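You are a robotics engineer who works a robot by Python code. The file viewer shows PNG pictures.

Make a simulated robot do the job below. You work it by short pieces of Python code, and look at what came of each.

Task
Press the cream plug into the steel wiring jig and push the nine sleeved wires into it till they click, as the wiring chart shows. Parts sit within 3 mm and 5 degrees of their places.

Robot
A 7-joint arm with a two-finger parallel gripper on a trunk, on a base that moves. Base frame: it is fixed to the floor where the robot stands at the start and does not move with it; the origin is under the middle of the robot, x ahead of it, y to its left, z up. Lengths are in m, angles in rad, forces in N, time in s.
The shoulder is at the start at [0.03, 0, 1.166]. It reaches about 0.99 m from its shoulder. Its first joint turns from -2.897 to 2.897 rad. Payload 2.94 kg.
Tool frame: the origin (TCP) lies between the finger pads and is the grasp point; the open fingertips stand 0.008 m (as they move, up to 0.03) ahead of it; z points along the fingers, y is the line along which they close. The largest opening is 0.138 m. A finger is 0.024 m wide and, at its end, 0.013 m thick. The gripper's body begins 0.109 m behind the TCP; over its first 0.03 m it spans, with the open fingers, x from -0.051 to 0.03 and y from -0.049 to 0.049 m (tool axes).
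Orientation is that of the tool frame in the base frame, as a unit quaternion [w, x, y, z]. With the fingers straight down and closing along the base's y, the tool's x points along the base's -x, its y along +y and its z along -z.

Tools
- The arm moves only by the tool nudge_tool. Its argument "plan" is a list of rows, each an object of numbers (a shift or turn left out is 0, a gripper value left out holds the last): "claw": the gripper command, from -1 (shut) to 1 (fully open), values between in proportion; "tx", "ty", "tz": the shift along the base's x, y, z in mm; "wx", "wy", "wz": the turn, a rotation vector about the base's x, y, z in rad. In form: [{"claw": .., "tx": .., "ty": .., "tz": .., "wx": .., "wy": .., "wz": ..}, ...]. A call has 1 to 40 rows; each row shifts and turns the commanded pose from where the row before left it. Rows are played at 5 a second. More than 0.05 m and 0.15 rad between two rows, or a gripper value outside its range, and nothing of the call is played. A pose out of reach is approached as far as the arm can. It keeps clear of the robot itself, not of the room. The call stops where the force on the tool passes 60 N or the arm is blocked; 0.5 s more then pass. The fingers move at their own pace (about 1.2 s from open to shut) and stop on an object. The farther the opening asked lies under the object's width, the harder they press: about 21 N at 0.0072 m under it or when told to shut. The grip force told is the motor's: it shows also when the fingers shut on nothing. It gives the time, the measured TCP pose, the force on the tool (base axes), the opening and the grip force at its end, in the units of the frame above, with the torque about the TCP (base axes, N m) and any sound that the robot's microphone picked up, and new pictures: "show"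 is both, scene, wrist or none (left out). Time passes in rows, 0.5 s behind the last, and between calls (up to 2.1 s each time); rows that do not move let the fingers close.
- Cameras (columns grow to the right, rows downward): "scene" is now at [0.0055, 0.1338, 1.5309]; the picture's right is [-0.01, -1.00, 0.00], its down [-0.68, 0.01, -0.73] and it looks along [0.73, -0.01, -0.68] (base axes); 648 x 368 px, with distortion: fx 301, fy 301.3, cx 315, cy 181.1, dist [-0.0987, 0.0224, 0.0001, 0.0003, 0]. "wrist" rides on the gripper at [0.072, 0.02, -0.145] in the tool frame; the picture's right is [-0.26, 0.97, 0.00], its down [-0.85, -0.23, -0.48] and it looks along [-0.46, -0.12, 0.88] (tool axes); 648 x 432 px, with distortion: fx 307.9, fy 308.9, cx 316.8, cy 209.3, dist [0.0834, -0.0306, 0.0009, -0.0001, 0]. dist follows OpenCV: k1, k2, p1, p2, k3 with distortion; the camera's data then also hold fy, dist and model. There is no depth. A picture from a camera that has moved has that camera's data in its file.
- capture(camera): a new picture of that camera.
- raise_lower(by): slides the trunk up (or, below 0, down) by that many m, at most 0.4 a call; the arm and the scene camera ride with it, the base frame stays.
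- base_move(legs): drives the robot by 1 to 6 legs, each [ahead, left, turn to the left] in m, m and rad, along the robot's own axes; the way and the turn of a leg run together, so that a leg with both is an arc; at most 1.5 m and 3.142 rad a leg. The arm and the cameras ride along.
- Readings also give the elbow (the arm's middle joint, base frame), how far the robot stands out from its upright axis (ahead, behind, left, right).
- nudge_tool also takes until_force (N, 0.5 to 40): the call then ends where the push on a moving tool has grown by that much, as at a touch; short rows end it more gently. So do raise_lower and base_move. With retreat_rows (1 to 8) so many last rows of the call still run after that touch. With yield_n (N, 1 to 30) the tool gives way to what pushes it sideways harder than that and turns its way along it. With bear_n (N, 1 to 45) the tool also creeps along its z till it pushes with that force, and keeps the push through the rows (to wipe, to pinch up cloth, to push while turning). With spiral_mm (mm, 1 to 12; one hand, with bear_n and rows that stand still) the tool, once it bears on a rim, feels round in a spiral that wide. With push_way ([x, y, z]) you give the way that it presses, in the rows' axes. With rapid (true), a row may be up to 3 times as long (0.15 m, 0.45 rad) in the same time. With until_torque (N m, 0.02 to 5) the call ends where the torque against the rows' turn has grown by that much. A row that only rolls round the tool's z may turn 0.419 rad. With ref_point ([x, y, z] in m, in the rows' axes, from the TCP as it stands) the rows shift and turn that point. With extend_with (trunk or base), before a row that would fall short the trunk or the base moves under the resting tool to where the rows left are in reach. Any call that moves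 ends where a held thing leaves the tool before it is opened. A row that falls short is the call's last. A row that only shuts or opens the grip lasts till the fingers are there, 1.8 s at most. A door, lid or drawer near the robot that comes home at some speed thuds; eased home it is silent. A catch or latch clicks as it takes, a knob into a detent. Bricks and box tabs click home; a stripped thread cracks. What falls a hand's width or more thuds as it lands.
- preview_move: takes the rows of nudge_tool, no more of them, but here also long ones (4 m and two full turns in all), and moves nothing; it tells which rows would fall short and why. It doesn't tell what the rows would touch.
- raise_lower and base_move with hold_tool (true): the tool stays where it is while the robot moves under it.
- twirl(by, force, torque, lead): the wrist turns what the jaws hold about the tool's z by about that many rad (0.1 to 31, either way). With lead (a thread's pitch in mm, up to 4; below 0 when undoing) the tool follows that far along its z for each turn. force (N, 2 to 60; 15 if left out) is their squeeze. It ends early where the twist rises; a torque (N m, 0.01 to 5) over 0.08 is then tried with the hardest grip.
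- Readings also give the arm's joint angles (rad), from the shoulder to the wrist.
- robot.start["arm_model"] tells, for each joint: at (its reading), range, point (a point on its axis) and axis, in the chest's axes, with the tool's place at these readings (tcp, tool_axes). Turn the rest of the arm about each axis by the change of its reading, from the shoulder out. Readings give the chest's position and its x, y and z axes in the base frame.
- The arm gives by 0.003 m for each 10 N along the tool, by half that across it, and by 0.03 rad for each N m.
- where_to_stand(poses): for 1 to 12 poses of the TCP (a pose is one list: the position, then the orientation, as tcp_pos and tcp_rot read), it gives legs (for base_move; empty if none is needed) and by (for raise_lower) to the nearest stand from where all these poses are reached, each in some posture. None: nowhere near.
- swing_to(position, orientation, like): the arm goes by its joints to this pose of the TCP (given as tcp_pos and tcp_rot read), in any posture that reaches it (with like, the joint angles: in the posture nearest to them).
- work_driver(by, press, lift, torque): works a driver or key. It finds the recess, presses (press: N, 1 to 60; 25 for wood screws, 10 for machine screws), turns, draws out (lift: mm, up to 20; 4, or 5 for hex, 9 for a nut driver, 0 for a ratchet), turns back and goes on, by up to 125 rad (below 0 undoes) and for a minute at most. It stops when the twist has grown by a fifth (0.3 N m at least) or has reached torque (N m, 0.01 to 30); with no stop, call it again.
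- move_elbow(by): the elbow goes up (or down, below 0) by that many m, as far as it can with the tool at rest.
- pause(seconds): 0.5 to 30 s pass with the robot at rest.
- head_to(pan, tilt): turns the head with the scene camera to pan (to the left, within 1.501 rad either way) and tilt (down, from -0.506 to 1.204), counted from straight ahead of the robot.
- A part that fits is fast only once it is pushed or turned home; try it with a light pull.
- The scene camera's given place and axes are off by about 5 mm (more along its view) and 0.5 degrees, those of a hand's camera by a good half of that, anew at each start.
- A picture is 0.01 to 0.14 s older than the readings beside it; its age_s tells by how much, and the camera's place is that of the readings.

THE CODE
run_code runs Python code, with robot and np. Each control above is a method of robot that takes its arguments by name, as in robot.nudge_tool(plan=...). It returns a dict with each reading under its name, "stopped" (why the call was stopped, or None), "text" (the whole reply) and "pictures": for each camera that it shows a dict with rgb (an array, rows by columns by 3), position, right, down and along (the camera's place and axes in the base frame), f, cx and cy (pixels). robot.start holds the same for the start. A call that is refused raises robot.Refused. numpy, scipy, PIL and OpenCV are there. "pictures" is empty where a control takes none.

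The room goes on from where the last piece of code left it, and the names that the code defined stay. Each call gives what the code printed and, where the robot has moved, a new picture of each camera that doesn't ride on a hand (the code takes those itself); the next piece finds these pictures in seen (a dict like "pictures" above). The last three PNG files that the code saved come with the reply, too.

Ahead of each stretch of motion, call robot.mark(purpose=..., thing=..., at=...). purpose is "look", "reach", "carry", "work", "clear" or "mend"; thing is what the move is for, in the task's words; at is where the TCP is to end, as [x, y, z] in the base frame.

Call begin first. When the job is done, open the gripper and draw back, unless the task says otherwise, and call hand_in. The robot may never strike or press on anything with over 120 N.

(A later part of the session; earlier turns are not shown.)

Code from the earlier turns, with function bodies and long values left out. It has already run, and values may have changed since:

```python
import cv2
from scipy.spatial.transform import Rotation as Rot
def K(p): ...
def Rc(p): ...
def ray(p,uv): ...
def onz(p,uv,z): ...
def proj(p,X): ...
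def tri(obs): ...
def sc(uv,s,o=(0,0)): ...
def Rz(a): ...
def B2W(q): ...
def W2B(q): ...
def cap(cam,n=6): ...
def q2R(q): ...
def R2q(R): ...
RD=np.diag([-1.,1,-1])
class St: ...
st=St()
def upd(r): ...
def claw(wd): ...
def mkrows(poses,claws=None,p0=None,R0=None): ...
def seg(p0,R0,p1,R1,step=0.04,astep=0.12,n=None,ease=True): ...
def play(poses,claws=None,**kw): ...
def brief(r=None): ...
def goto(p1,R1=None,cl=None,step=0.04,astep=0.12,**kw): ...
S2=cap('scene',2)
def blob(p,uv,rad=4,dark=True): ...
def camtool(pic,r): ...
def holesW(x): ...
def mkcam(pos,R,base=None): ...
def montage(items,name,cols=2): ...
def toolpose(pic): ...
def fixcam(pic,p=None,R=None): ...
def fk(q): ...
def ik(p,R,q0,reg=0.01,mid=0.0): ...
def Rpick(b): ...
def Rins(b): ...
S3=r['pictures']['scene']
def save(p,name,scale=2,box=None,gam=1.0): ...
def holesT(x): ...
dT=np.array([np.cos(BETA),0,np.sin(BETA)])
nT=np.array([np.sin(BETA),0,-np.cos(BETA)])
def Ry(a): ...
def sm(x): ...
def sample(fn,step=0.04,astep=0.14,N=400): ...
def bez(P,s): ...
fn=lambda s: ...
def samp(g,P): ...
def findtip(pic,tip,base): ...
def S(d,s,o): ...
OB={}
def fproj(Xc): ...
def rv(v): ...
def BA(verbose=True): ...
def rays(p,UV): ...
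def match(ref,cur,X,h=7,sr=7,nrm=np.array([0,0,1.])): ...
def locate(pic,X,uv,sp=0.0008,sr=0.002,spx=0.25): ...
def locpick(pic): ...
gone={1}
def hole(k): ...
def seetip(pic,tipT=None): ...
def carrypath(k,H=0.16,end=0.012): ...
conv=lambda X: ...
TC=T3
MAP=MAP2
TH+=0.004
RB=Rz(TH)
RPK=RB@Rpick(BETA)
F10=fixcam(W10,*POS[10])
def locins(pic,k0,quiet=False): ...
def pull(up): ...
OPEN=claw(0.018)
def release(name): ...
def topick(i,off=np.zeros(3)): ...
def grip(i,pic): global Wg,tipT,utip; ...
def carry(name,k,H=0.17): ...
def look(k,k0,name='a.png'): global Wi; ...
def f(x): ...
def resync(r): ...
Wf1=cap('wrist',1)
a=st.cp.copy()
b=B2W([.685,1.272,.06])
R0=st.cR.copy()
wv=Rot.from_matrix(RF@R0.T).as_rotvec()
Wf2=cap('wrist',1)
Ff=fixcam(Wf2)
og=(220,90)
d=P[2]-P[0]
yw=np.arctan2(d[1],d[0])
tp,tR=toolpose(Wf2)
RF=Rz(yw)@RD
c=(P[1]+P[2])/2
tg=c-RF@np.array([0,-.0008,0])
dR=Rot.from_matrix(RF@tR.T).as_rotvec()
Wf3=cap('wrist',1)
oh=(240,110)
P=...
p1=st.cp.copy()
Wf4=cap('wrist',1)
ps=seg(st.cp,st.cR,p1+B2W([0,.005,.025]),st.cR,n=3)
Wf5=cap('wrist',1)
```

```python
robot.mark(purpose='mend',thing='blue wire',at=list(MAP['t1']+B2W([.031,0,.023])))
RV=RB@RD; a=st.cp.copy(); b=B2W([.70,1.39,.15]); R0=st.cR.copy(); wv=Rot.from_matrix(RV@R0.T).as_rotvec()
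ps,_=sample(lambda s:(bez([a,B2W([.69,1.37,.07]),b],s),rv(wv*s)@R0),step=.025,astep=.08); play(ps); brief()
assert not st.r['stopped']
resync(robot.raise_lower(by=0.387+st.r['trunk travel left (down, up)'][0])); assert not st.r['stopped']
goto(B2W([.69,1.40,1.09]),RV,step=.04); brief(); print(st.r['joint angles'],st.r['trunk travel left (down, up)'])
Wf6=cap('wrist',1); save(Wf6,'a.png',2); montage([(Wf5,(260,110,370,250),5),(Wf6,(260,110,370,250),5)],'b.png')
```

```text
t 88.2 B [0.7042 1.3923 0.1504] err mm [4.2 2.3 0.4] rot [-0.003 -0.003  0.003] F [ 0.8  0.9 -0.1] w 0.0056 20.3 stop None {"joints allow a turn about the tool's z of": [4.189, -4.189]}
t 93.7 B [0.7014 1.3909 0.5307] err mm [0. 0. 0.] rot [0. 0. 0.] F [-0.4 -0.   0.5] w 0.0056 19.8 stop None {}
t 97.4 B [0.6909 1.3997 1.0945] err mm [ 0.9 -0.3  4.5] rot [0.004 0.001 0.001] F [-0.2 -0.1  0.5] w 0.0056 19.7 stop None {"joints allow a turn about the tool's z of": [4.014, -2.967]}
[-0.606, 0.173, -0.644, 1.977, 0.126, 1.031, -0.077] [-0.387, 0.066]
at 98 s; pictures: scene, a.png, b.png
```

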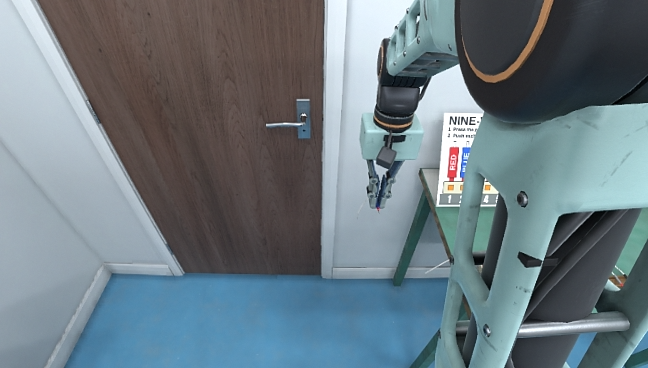

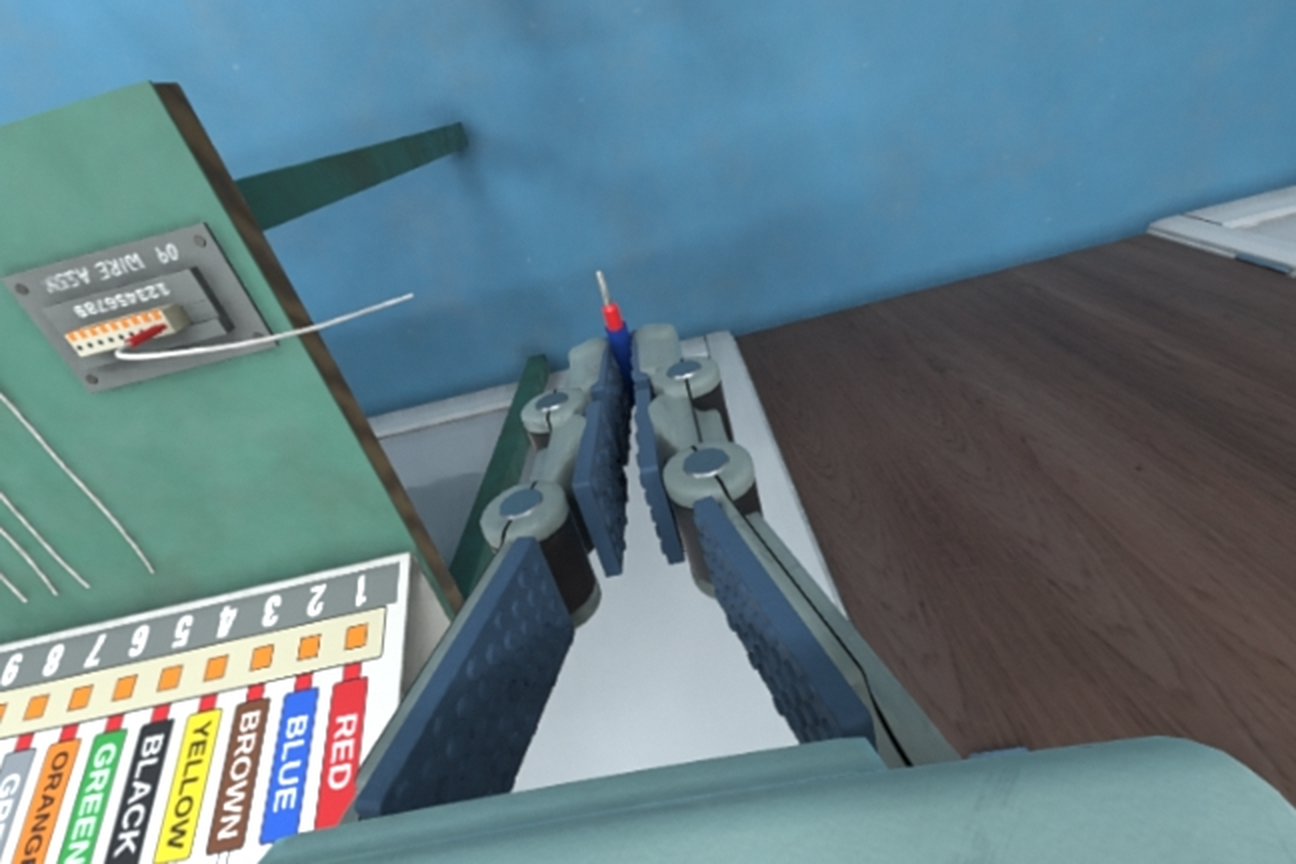

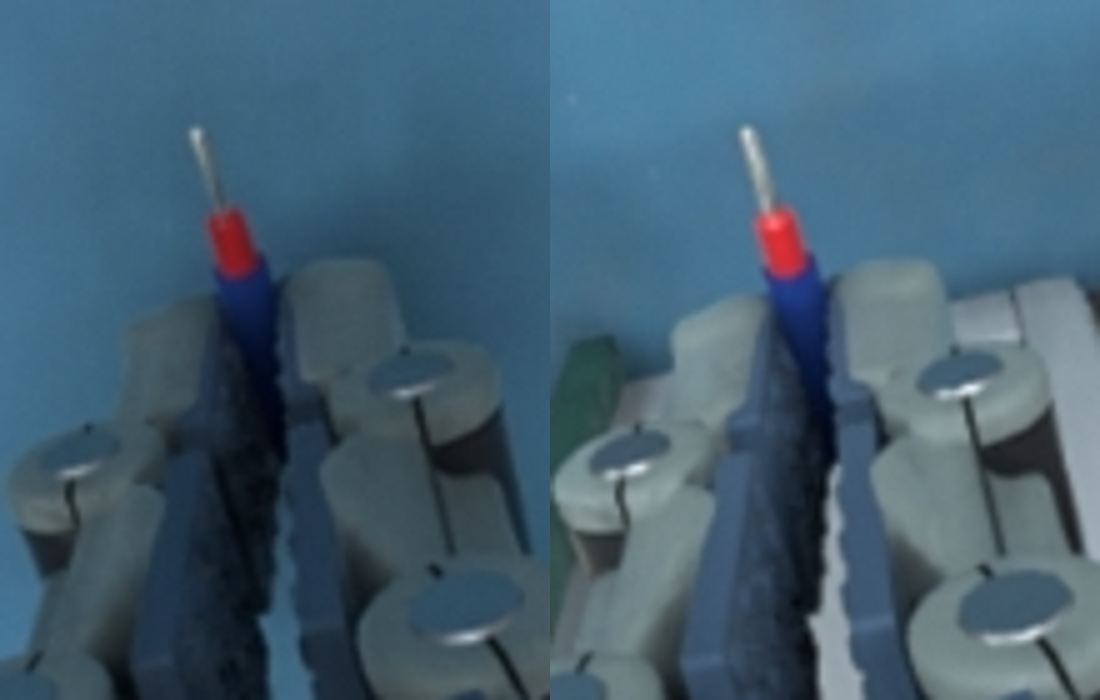

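```python
hd=st.r['robot x, y, heading']; d=Rz(-hd[2])@(np.array([.5788,.6718,0])-np.array([hd[0],hd[1],0]))
resync(robot.base_move(legs=[[float(d[0]),float(d[1]),0.0]])); print(st.r['robot x, y, heading'],W2B(st.r['chest position']))
Wb=cap('wrist',1); save(Wb,'a.png',2)
cur=fixcam(Wb)
for k in ['t%d'%i for i in range(9) if i not in gone]+['rL0','rL3','rR0','rR3','sFR','sR','pFR','pR','h9']:
    Xk=onz(F10,OB[10][k],MAP[k][2]); m=match(F10,cur,Xk,h=5,sr=9)
    if m: print(k,np.round(W2B(onz(cur,m[0],Xk[2])-Xk)*1000,1),round(float(m[1]),2))
```

```text
t 103.1 B [0.6336 0.888  1.0937] err mm [0. 0. 0.] rot [0. 0. 0.] F [ 0.3 -0.8  0. ] w 0.0056 20.3 stop None {}
[0.5828, 0.6831, -0.465] [0.205  0.8751 1.1665]
t0 [0.3 1.  0. ] 0.85
t2 [0.3 1.  0. ] 0.82
t3 [0.  1.2 0. ] 0.87
t4 [-1.7  0.9  0. ] 0.86
t6 [-1.2  0.8  0. ] 0.85
t7 [-1.2  0.9  0. ] 0.88
t8 [-1.7  1.1  0. ] 0.82
rL0 [0.  0.8 0. ] 0.83
rL3 [0.  0.9 0. ] 0.86
rR0 [-0.5  0.7  0. ] 0.86
rR3 [-0.6  3.7  0. ] 0.82
sFR [0.8 1.4 0. ] 0.6
sR [ 5.5 -4.3  0. ] 0.34
pFR [0.4 0.8 0. ] 0.82
pR [0.2 1.3 0. ] 0.82
h9 [-0.2  0.7  0. ] 0.87
at 103 s; pictures: scene, a.png
```

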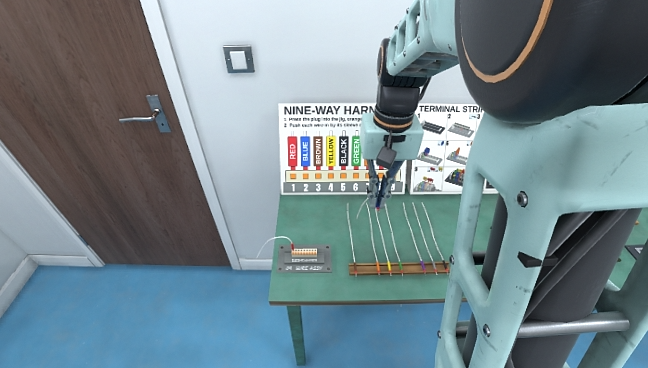

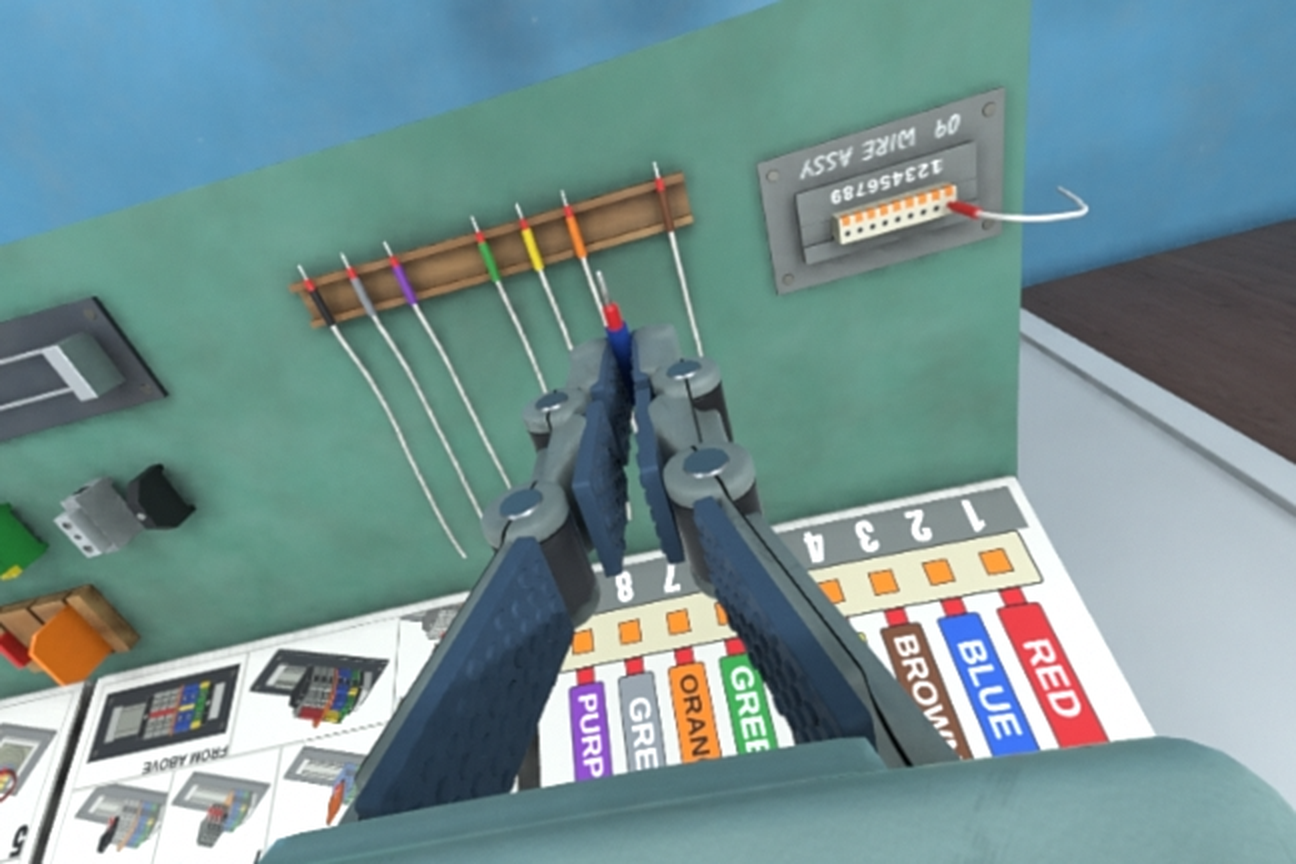

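```python
tipF=onz(TC,sc((746-550,125),5,(260,110)),.022); print(tipF)
tg=MAP['t1']-RV@tipF; vv=W2B(tg)[1]
a=st.cp.copy(); b=tg+[0,0,.010]; R0=st.cR.copy(); wv=Rot.from_matrix(RV@R0.T).as_rotvec()
ps,_=sample(lambda s:(bez([a,B2W([.83,vv,1.09]),B2W([.72,vv,1.0]),B2W([.645,vv,.92]),b],s),rv(wv*sm(2*s))@R0),step=.025)
print(np.array([W2B(p) for p,R in ps])[::2]); play(ps+[ps[-1]]); brief(); print(st.r['joint angles'])
Wb=cap('wrist',1); save(Wb,'a.png',2); p_,R_,U=locpick(Wb); print(W2B(p_+R_@tipF-MAP['t1'])*1000); save(cap('scene',1),'b.png',6,(230,170,460,310))
```

```text
[ 0.0319 -0.0014  0.022 ]
[[0.6429 0.8876 1.0934]
 [0.6835 0.8859 1.0897]
 [0.7268 0.8836 1.0736]
 [0.7348 0.8815 1.0309]
 [0.7129 0.8808 0.9898]
 [0.687  0.8806 0.9509]
 [0.6629 0.8805 0.9109]
 [0.6462 0.8805 0.8674]
 [0.6435 0.8805 0.8454]]
t 107.2 B [0.6427 0.8816 0.844 ] err mm [-0.7  1.1 -1.4] rot [ 0.002  0.    -0.003] F [-0.2 -0.8 -0.6] w 0.0056 19.8 stop None {"joints allow a turn about the tool's z of": [4.014, -4.014]}
[-0.293, 0.698, -0.34, 2.1, 0.55, 0.429, -0.468]
loc 7 [ 0.2 -0.7  0.6 -1.5  2.3  1.1] res [0.4 0.4 0.2 0.1 0.8 0.4 0.2]
[0.2842 0.814  8.6952]
at 107 s; pictures: scene, a.png, b.png
```

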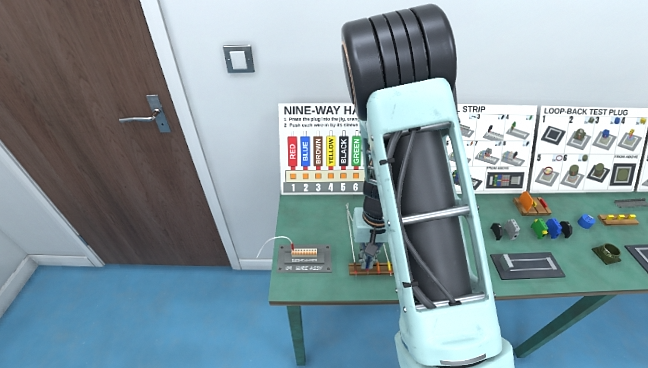

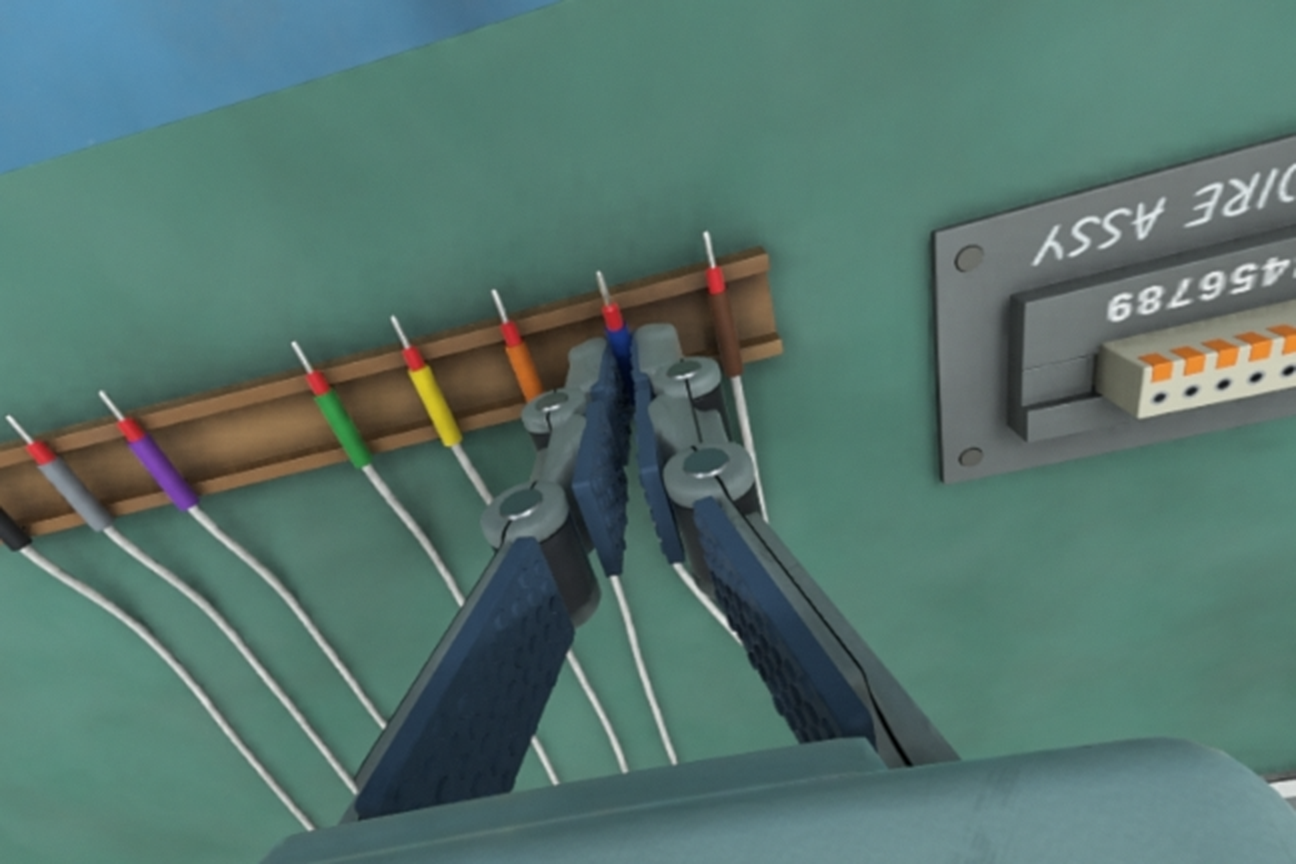

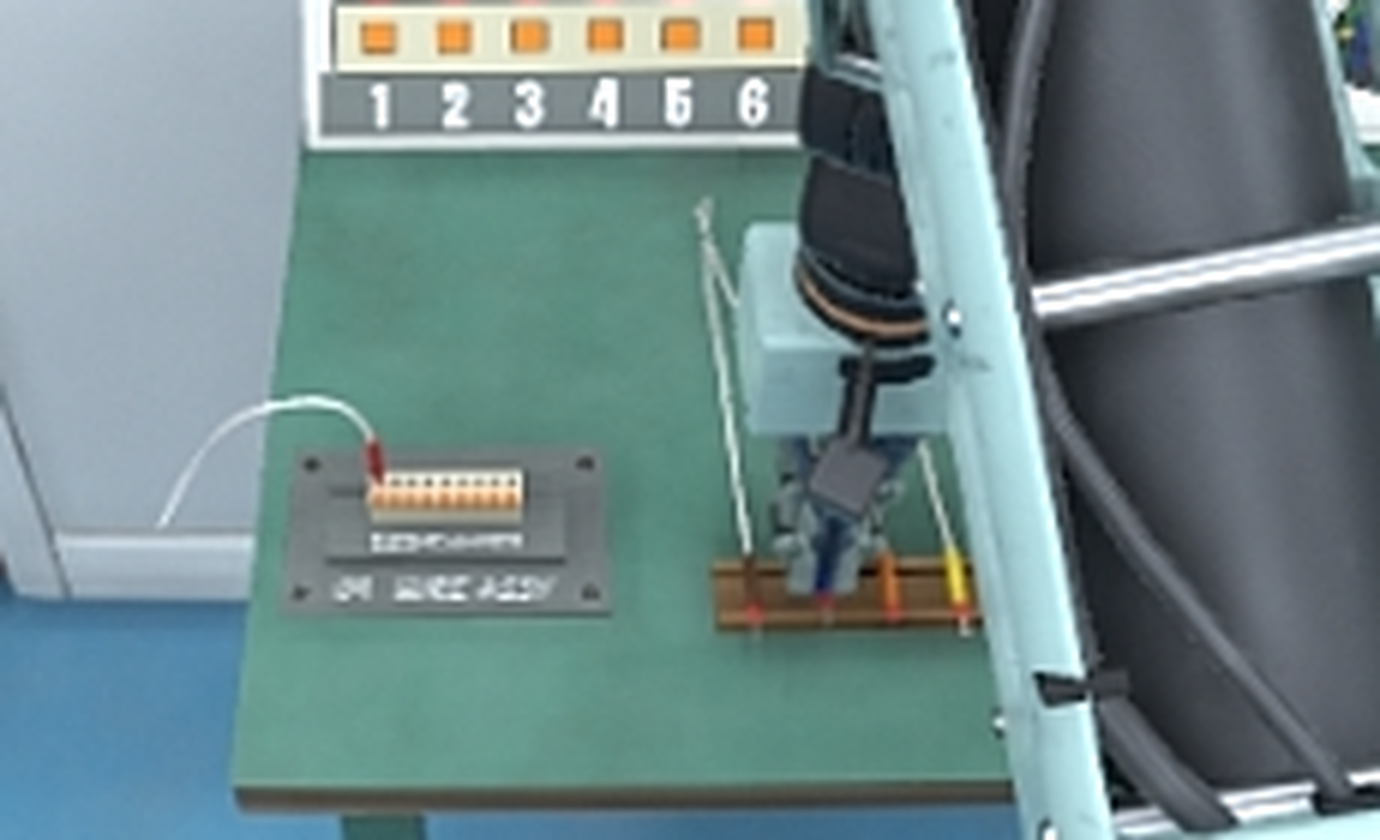

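```python
p1=st.cp.copy(); play([(p1+B2W([-.0001*i,0,-.002*i]),st.cR) for i in range(1,7)],until_force=2); brief()
Wb=cap('wrist',1); p_,R_,U=locpick(Wb); print(W2B(p_),W2B(p_+R_@tipF-MAP['t1'])*1000)
play([(st.cp,st.cR)]*2,[claw(.015),None]); brief()
Wb=cap('wrist',1); save(Wb,'a.png',6,(220,90,420,270),.8)
```

```text
t 108.9 B [0.6444 0.8804 0.8361] err mm [0. 0. 0.] rot [0. 0. 0.] F [0.  0.1 1.3] w 0.0056 19.8 stop stopped in row 6: the force on the tool changed by as much as was asked; the commanded pose now lies on the row's line, as far along as the tool got {"joints allow a turn about the tool's z of": [4.014, -4.014], 'stopped in row 6': "the force on the tool changed by as much as was asked; the commanded pose now lies on the row's line, as far along as the tool got"}
loc 7 [ 0.2  1.1 -1.4 -0.   1.5  2.1] res [0.3 0.6 0.1 0.3 0.5 0.4 0.2]
[0.6439 0.8812 0.8364] [0.3998 0.7282 1.0867]
t 110.1 B [0.6434 0.8817 0.8371] err mm [-1.   1.3  1. ] rot [ 0.002 -0.001 -0.   ] F [-0.4  1.7  2.4] w 0.0149 0.1 stop None {'mean force': [-0.08, 0.46, 1.58], "joints allow a turn about the tool's z of": [4.014, -4.014]}
at 110 s; pictures: scene, a.png
```

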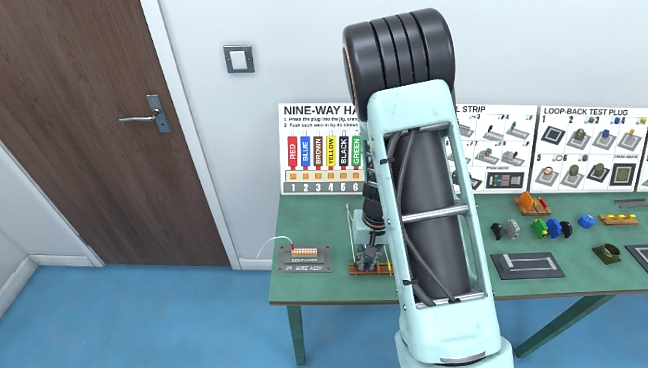

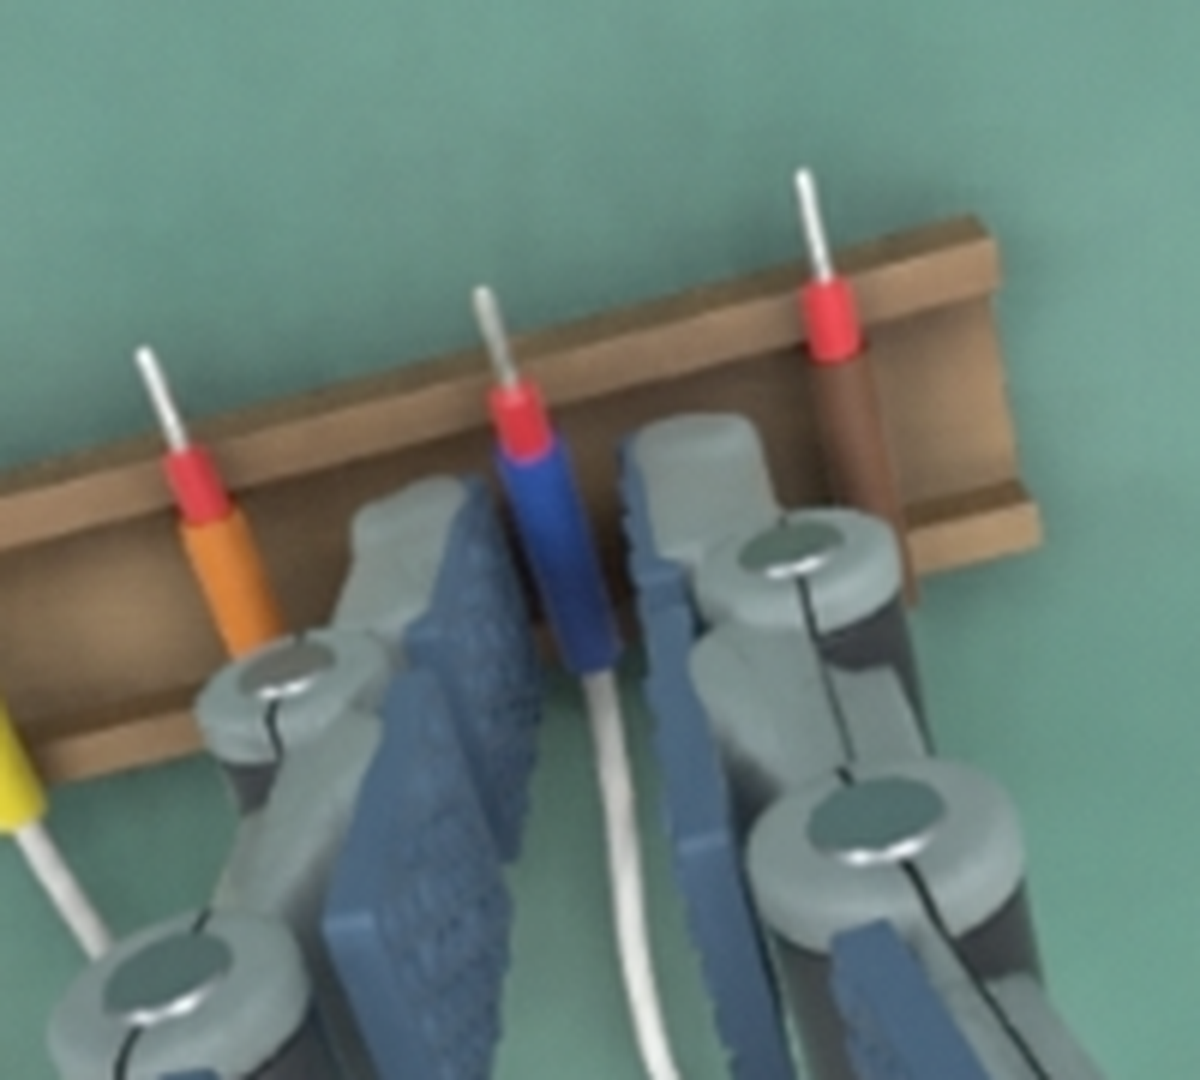

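```python
Wb=cap('wrist',1); pb,Rb,U=locpick(Wb)
CORNER=np.array([-0.012,-0.0009,0.026]); PP=0.0062; SC=0.032; TIP=CORNER+PP*nT+SC*dT; print(TIP)
a=st.cp+st.cR@CORNER; b=MAP['t1']+B2W([SC+.008,0,.010]); Ra=st.cR.copy(); wv=Rot.from_matrix(RPK@Ra.T).as_rotvec()
def fn(s):
    R=rv(wv*sm((s-.1)/.9))@Ra; return bez([a,a+[0,0,.02],b],s)-R@CORNER,R
ps,_=sample(fn,step=.008,astep=.12); play(ps+[ps[-1]],[OPEN]*(len(ps)+1)); brief(); print(st.r['joint angles'])
Wh=cap('wrist',1); p_,R_,U=locpick(Wh)
montage([(Wb,(270,120,350,220),11),(Wh,(270,120,350,220),11)],'a.png'); save(Wh,'b.png',2)
```

```text
loc 7 [ 0.8 -0.9  0.2 -1.2  2.9  3.6] res [0.2 0.6 0.3 0.1 0.4 0.4 0.2]
[ 0.015  -0.0009  0.0442]
t 112.5 B [0.6605 0.8809 0.8507] err mm [-1.   1.   0.4] rot [0.001 0.007 0.003] F [ 0.9 -0.6 -0.2] w 0.0178 0.0 stop None {"joints allow a turn about the tool's z of": [3.665, -3.491]}
[-0.208, 1.241, -0.387, 1.152, 0.314, 1.609, -0.201]
loc 15 [ 0.   0.3  0.5 -1.2 -0.1  0.4] res [0.  0.2 0.1 0.1 0.5 0.3 0.2 0.3 0.1 0.2 0.2 0.  0.3 0.1 0.1]
at 113 s; pictures: scene, a.png, b.png
```

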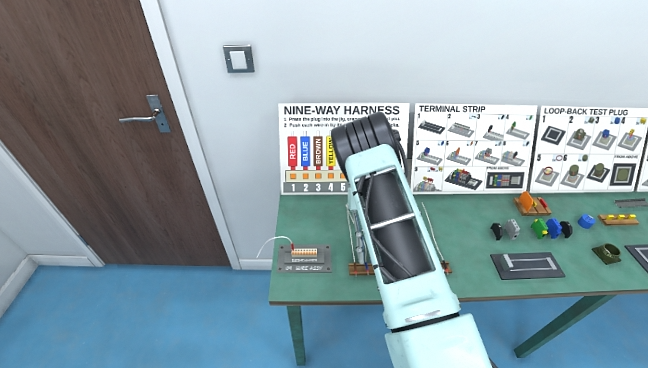

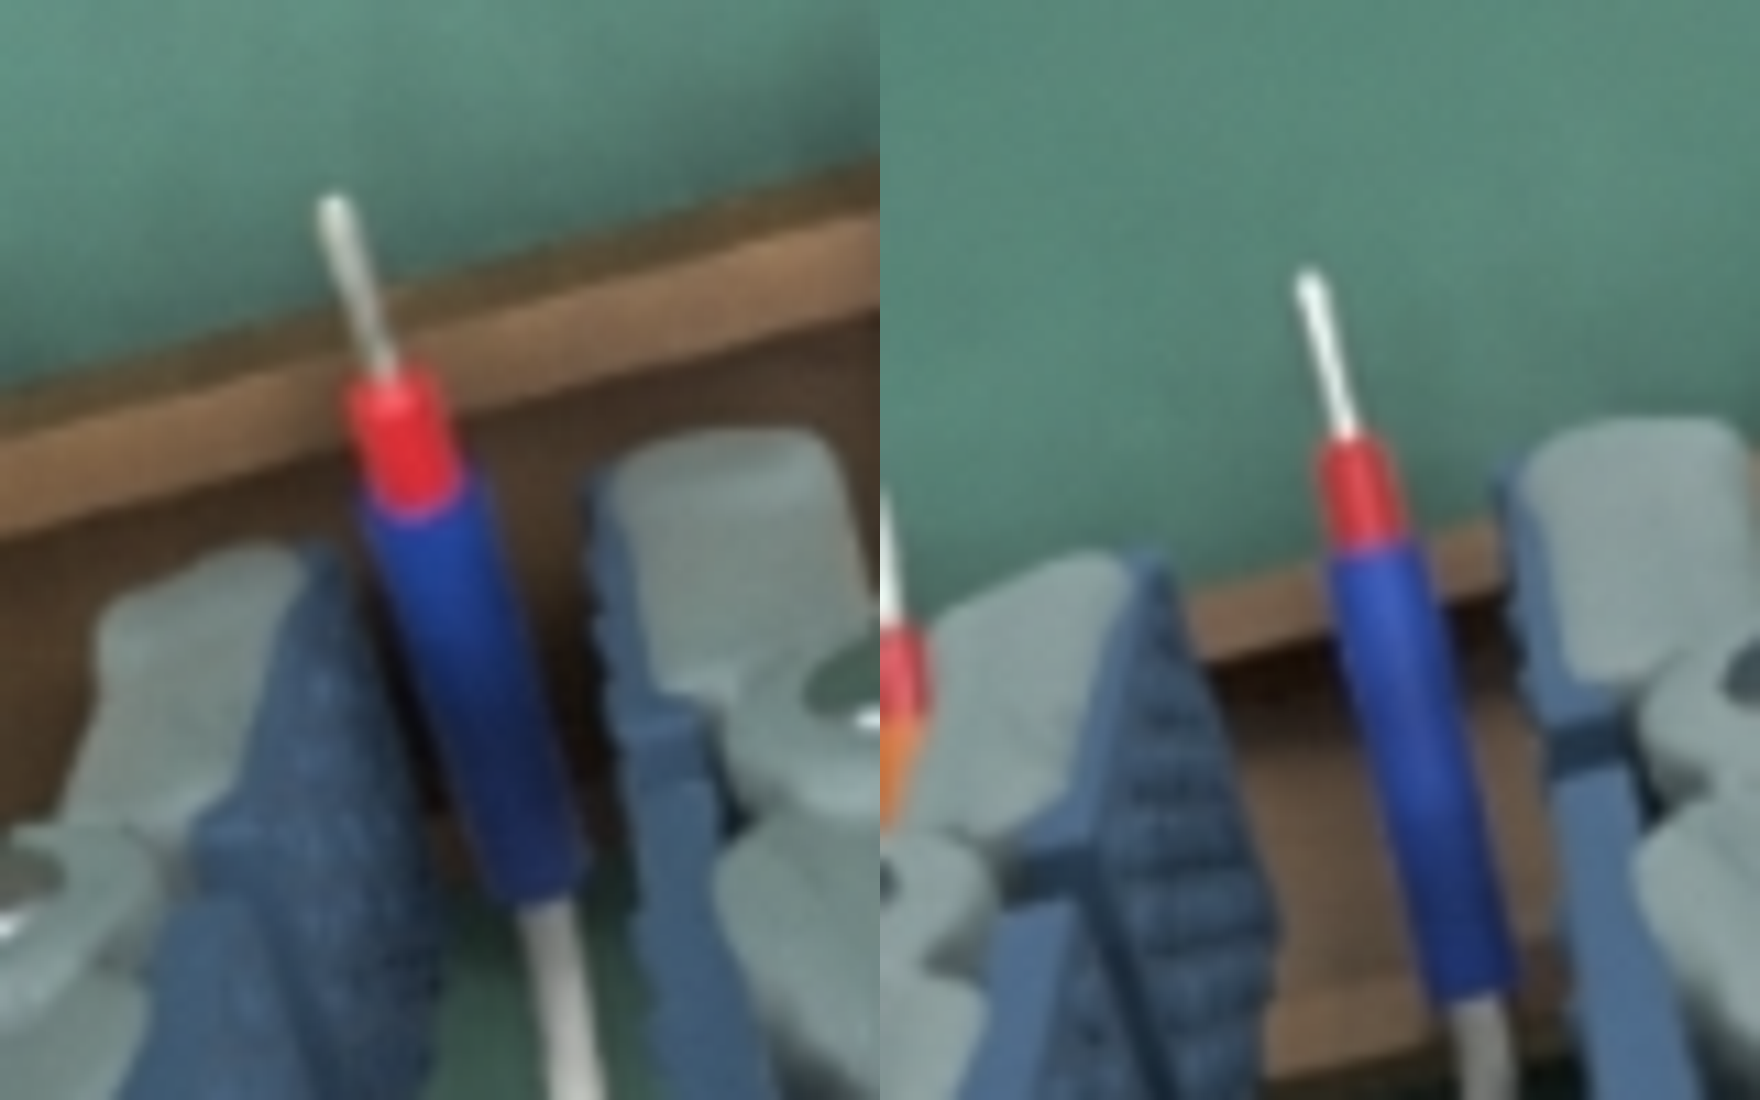

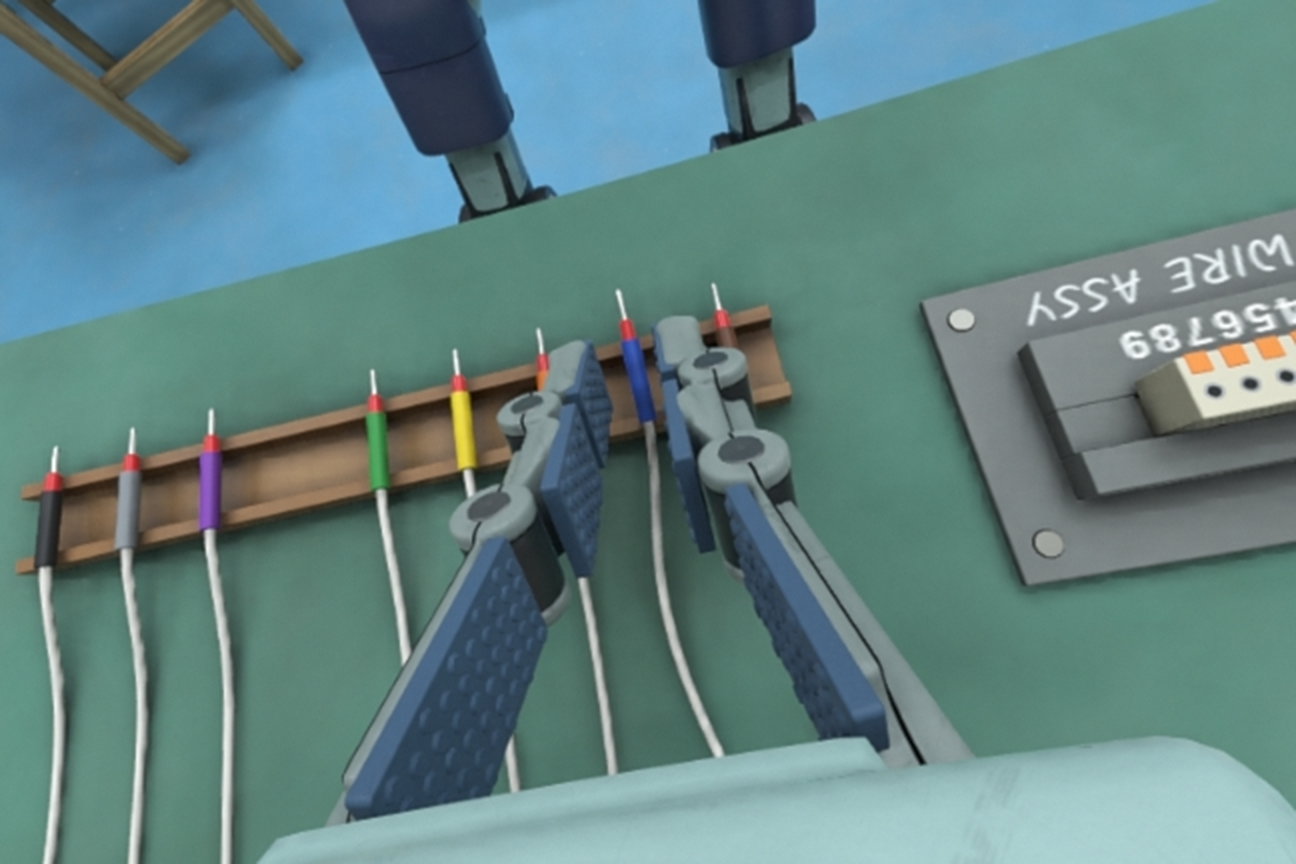

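```python
Fb=fixcam(Wb,pb,Rb);Fh=fixcam(Wh,p_,R_); oj=(270,120); Q={}
for n,a,b in [('tip',(334,200),(1307,270)),('collar',(393,388),(1348,440)),('sleeve',(421,485),(1374,553)),('end',(543,888),(1474,992))]:
    X,e=tri([(Fb,sc(a,11,oj)),(Fh,sc((b[0]-880,b[1]),11,oj))]); Q[n]=X; print(n,W2B(X),np.round(e,1).ravel())
dW=Q['tip']-Q['end']; print(np.linalg.norm(dW)); dW/=np.linalg.norm(dW); print(W2B(dW),np.degrees(np.arcsin(dW[2])))
for i in (0,2):
    t=MAP['t%d'%i]; print(W2B(tri([(F,findtip(F,proj(F,t)[0],proj(F,t+B2W([.01,0,0]))[0])) for F in (Fb,Fh)])[0]))
# chart lean: top-left corner from two head views
print(W2B(tri([(S2,(190.5,105)),(S3,(281,102.5))])[0]),W2B(tri([(S2,(198,195)),(S3,(283,193.5))])[0]))
```

```text
tip [0.6113 0.8804 0.8253] [-1.9  0.5  1.5 -0.3]
collar [0.6213 0.8804 0.8229] [-1.5  0.4  1.3 -0.2]
sleeve [0.6274 0.8802 0.82  ] [-1.3  0.4  1.1 -0.2]
end [0.6533 0.8801 0.8144] [-0.6  0.2  0.6 -0.1]
0.04343066102956544
[-0.9678  0.0064  0.2516] 14.569406651111612
[0.6116 0.91   0.8135]
[0.6118 0.8482 0.8133]
[1.0791 1.1244 1.0607] [0.924  1.121  0.8025]
at 113 s; pictures: none, as the robot has not moved
```

```python
tilt=np.radians(15); BE=np.radians(37); Rg=RB@Rpick(BE+tilt)
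dE=np.array([np.cos(BE),0,np.sin(BE)]); nE=np.array([np.sin(BE),0,-np.cos(BE)]); TIPE=CORNER+.0064*nE+.0335*dE
ut=findtip(Wh,sc((427,270),11,oj),sc((468,440),11,oj)); t2=onz(Fh,ut,.8251); print(W2B(t2))
robot.mark(purpose='mend',thing='blue wire',at=list(t2-Rg@TIPE))
dR=Rot.from_matrix(Rg@R_.T).as_rotvec(); dp=t2-Rg@TIPE-p_
ps=seg(st.cp,st.cR,st.cp+dp,rv(dR)@st.cR,n=3); play(ps+[ps[-1]]); brief(); print(st.r['joint angles'])
Wg0=cap('wrist',1); p_,R_,U=locpick(Wg0); Fg=fixcam(Wg0,p_,R_); d=R_.T@(t2-p_)-TIPE; print('along, side, deeper',d@dE*1000,d[1]*1000,d@nE*1000)
print(proj(Fg,t2),findtip(Wg0,proj(Fg,t2)[0],proj(Fg,t2-dW*.01)[0])); save(Wg0,'a.png',8,(250,110,390,250),.8)
```

```text
[0.6114 0.8794 0.8251]
t 114.0 B [0.6564 0.8804 0.8345] err mm [ 0.4  0.8 -0.7] rot [ 0.002  0.002 -0.   ] F [ 0.6 -0.  -0.6] w 0.0178 0.2 stop None {"joints allow a turn about the tool's z of": [3.491, -3.491]}
[-0.175, 1.365, -0.37, 0.997, 0.309, 1.745, -0.173]
loc 13 [-0.   0.3 -1.2  1.1 -0.7  2.2] res [0.2 0.3 0.3 0.1 0.2 0.7 0.7 0.1 0.1 0.1 0.1 0.1 0.1]
along, side, deeper 0.37369424540410057 -0.7559359995947885 0.08350486061053945
[[305.985  146.7038]] [305.1325 147.5535]
at 114 s; pictures: scene, a.png
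```

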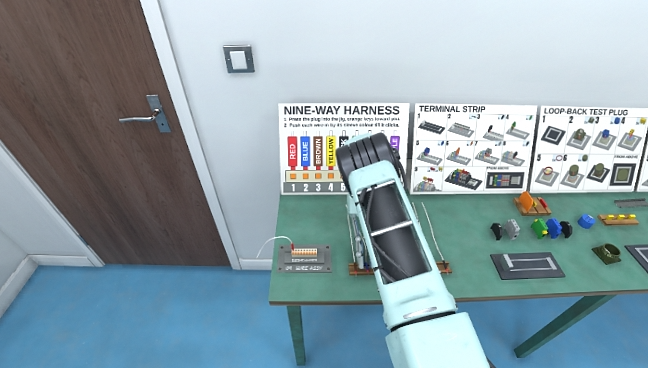

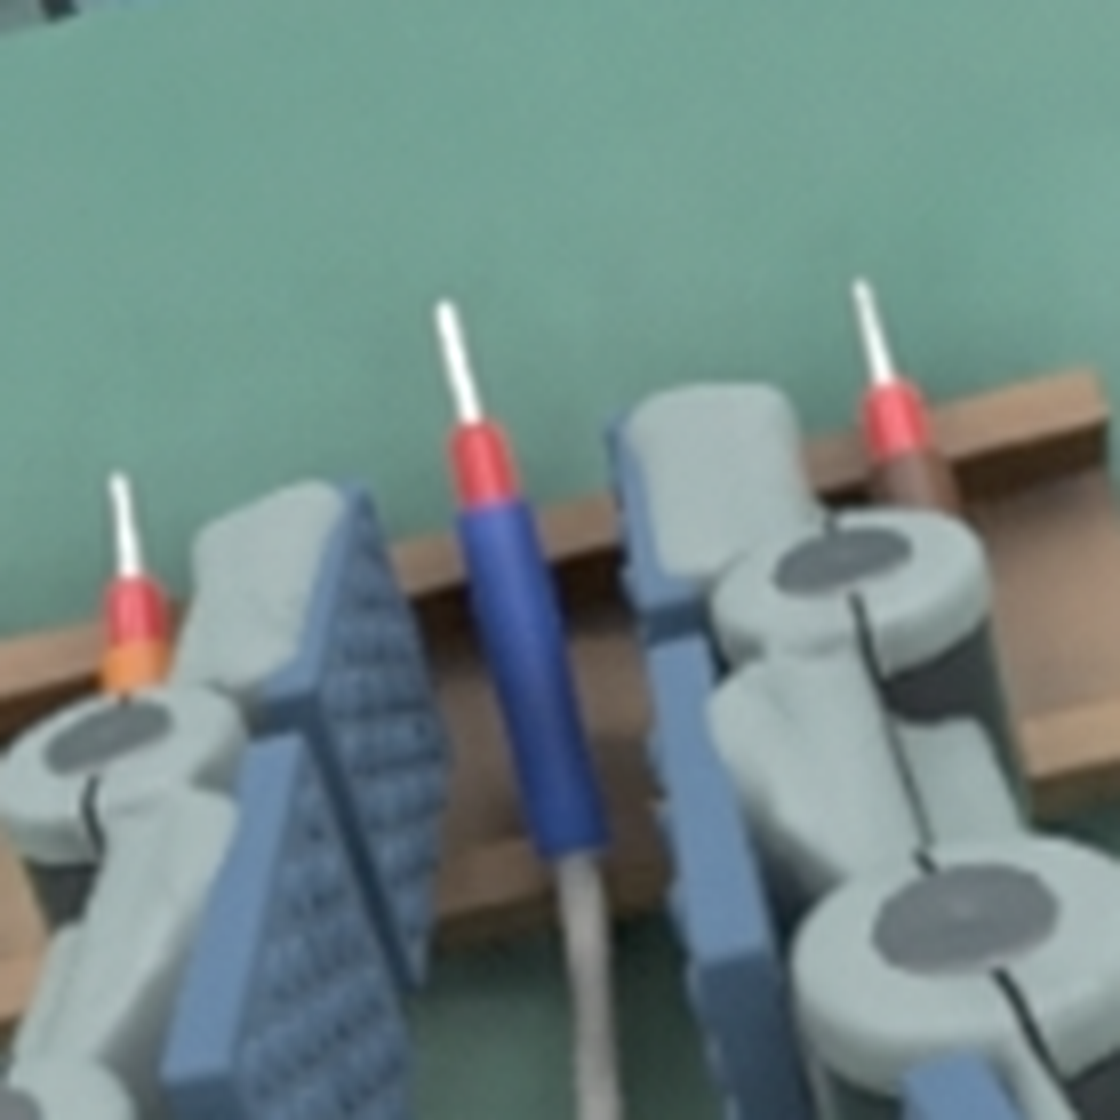

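```python
p1=st.cp+B2W([0,-.0008,0]); play([(p1,st.cR),(p1,st.cR)],[None,-1]); brief()
Wg=cap('wrist',1); p_,R_,U=locpick(Wg); Fg=fixcam(Wg,p_,R_)
utip=findtip(Wg,proj(TC,TIPE)[0],proj(TC,TIPE-dE*.01)[0]); print(utip)
for z in (.822,.823,.824,.825,.826):
    X=onz(Fg,utip,z); d=R_.T@(X-p_)-TIPE; print(z,W2B(X),np.linalg.norm(X-Q['end']),d@dE*1000,d[1]*1000,d@nE*1000)
save(Wg,'a.png',8,(250,110,390,250),.8)
```

```text
t 114.9 B [0.6561 0.8799 0.8368] err mm [0.1 1.1 1.6] rot [ 0.002  0.002 -0.   ] F [0.7 1.3 0.4] w 0.0063 19.8 stop None {"joints allow a turn about the tool's z of": [3.491, -3.491]}
loc 13 [-0.8 -0.4 -0.3 -0.4 -0.8 -0.4] res [0.1 0.2 0.1 0.2 0.3 0.2 0.3 0.2 0.1 0.1 0.1 0.1 0.1]
[307.2819 147.7558]
0.822 [0.6097 0.8785 0.822 ] 0.04433098807269863 1.129085837001508 -0.5919240471006424 -4.232502647514452
0.823 [0.6104 0.8786 0.823 ] 0.043817579502325635 0.7021860066501373 -0.464804601509878 -3.085570799573783
0.824 [0.6111 0.8788 0.824 ] 0.043333033061953546 0.27528617629887353 -0.33768515591916265 -1.938638951633146
0.825 [0.6118 0.8789 0.825 ] 0.04287832723205203 -0.1516136540523944 -0.21056571032844734 -0.7917071036925039
0.826 [0.6125 0.879  0.826 ] 0.042454420842291014 -0.5785134844036692 -0.08344626473773199 0.3552247442481419
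at 115 s; pictures: scene, a.png
```

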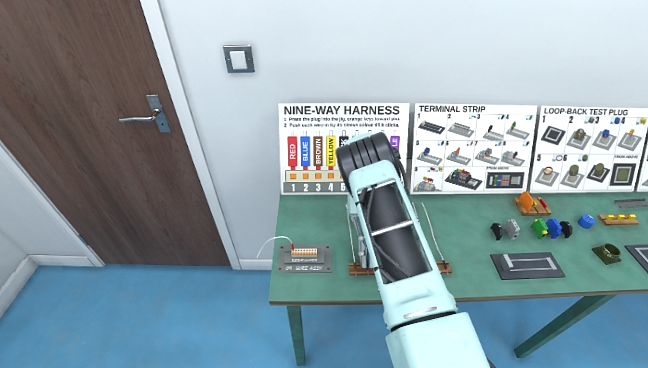

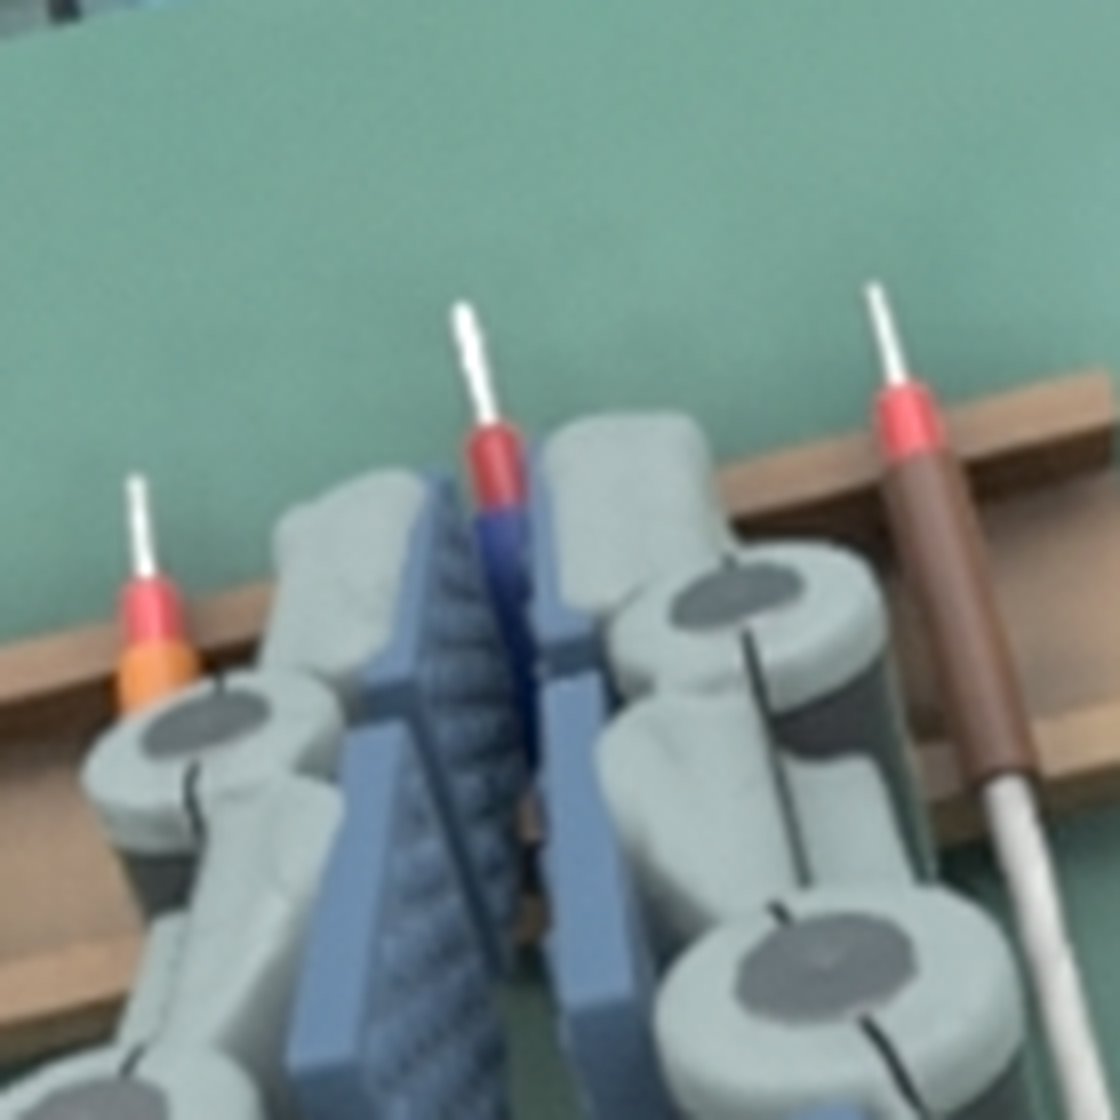

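```python
tipT=R_.T@(onz(Fg,utip,.8251)-p_); dC=dE; RINc=RB@Rins(BE)
def carry(name,k,H=0.16):
    robot.mark(purpose='carry',thing=name+' wire',at=list(hole(k)-RINc@tipT))
    a=st.cp+st.cR@tipT; b=hole(k)+B2W([.0005,-.002,.010]); Ra=st.cR.copy(); Re=rv(B2W([-.004,0,0.002]))@RINc; wv=Rot.from_matrix(Re@Ra.T).as_rotvec()
    def fn(s):
        R=rv(wv*sm((s-.04)/.86))@Ra
        return bez([a,a+[0,0,H*1.35],b+B2W([0,-.05,H*.95]),b+B2W([0,-.012,.02]),b],s)-R@tipT,R
    ps,tt=sample(fn,step=.03,astep=.115); play(ps+[ps[-1]]); brief(); print(st.r['joint angles'])
    assert not st.r['stopped']
def look(k,k0,name='a.png'):
    global Wi
    Wi=cap('wrist',1); p_,R_=locins(Wi,k0); e=p_+R_@tipT-hole(k); print('tip-hole',W2B(e)*1000,W2B(R_@dC))
    save(Wi,name,12,(265,100,355,190),.8); im=cv2.imread(name); u=(proj(TC,tipT)[0]-[265,100]+.5)*12
    for sg in(-1,1): cv2.line(im,(int(u[0]+sg*25),int(u[1]-sg*5)),(int(u[0]+sg*50),int(u[1]-sg*10)),(0,255,0),1)
    cv2.imwrite(name,im); return e
carry('blue',2); e=look(2,2); save(cap('scene',1),'b.png',6,(230,170,460,310))
```

```text
t 120.3 B [0.6823 1.0471 0.8834] err mm [-0.3 -0.   2.2] rot [ 0.003  0.003 -0.003] F [-0.9  0.7  0.4] w 0.0063 20.6 stop None {"joints allow a turn about the tool's z of": [5.76, -2.094]}
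[0.349, 0.925, 0.286, 1.909, 1.04, 0.82, -2.635]
loc [ 0.  -0.2 -0.2  0.3 -0.2 -1.9] res 0.09
tip-hole [-0.6308 -2.8221 12.0088] [-0.0029 -0.0015 -1.    ]
at 121 s; pictures: scene, a.png, b.png
```

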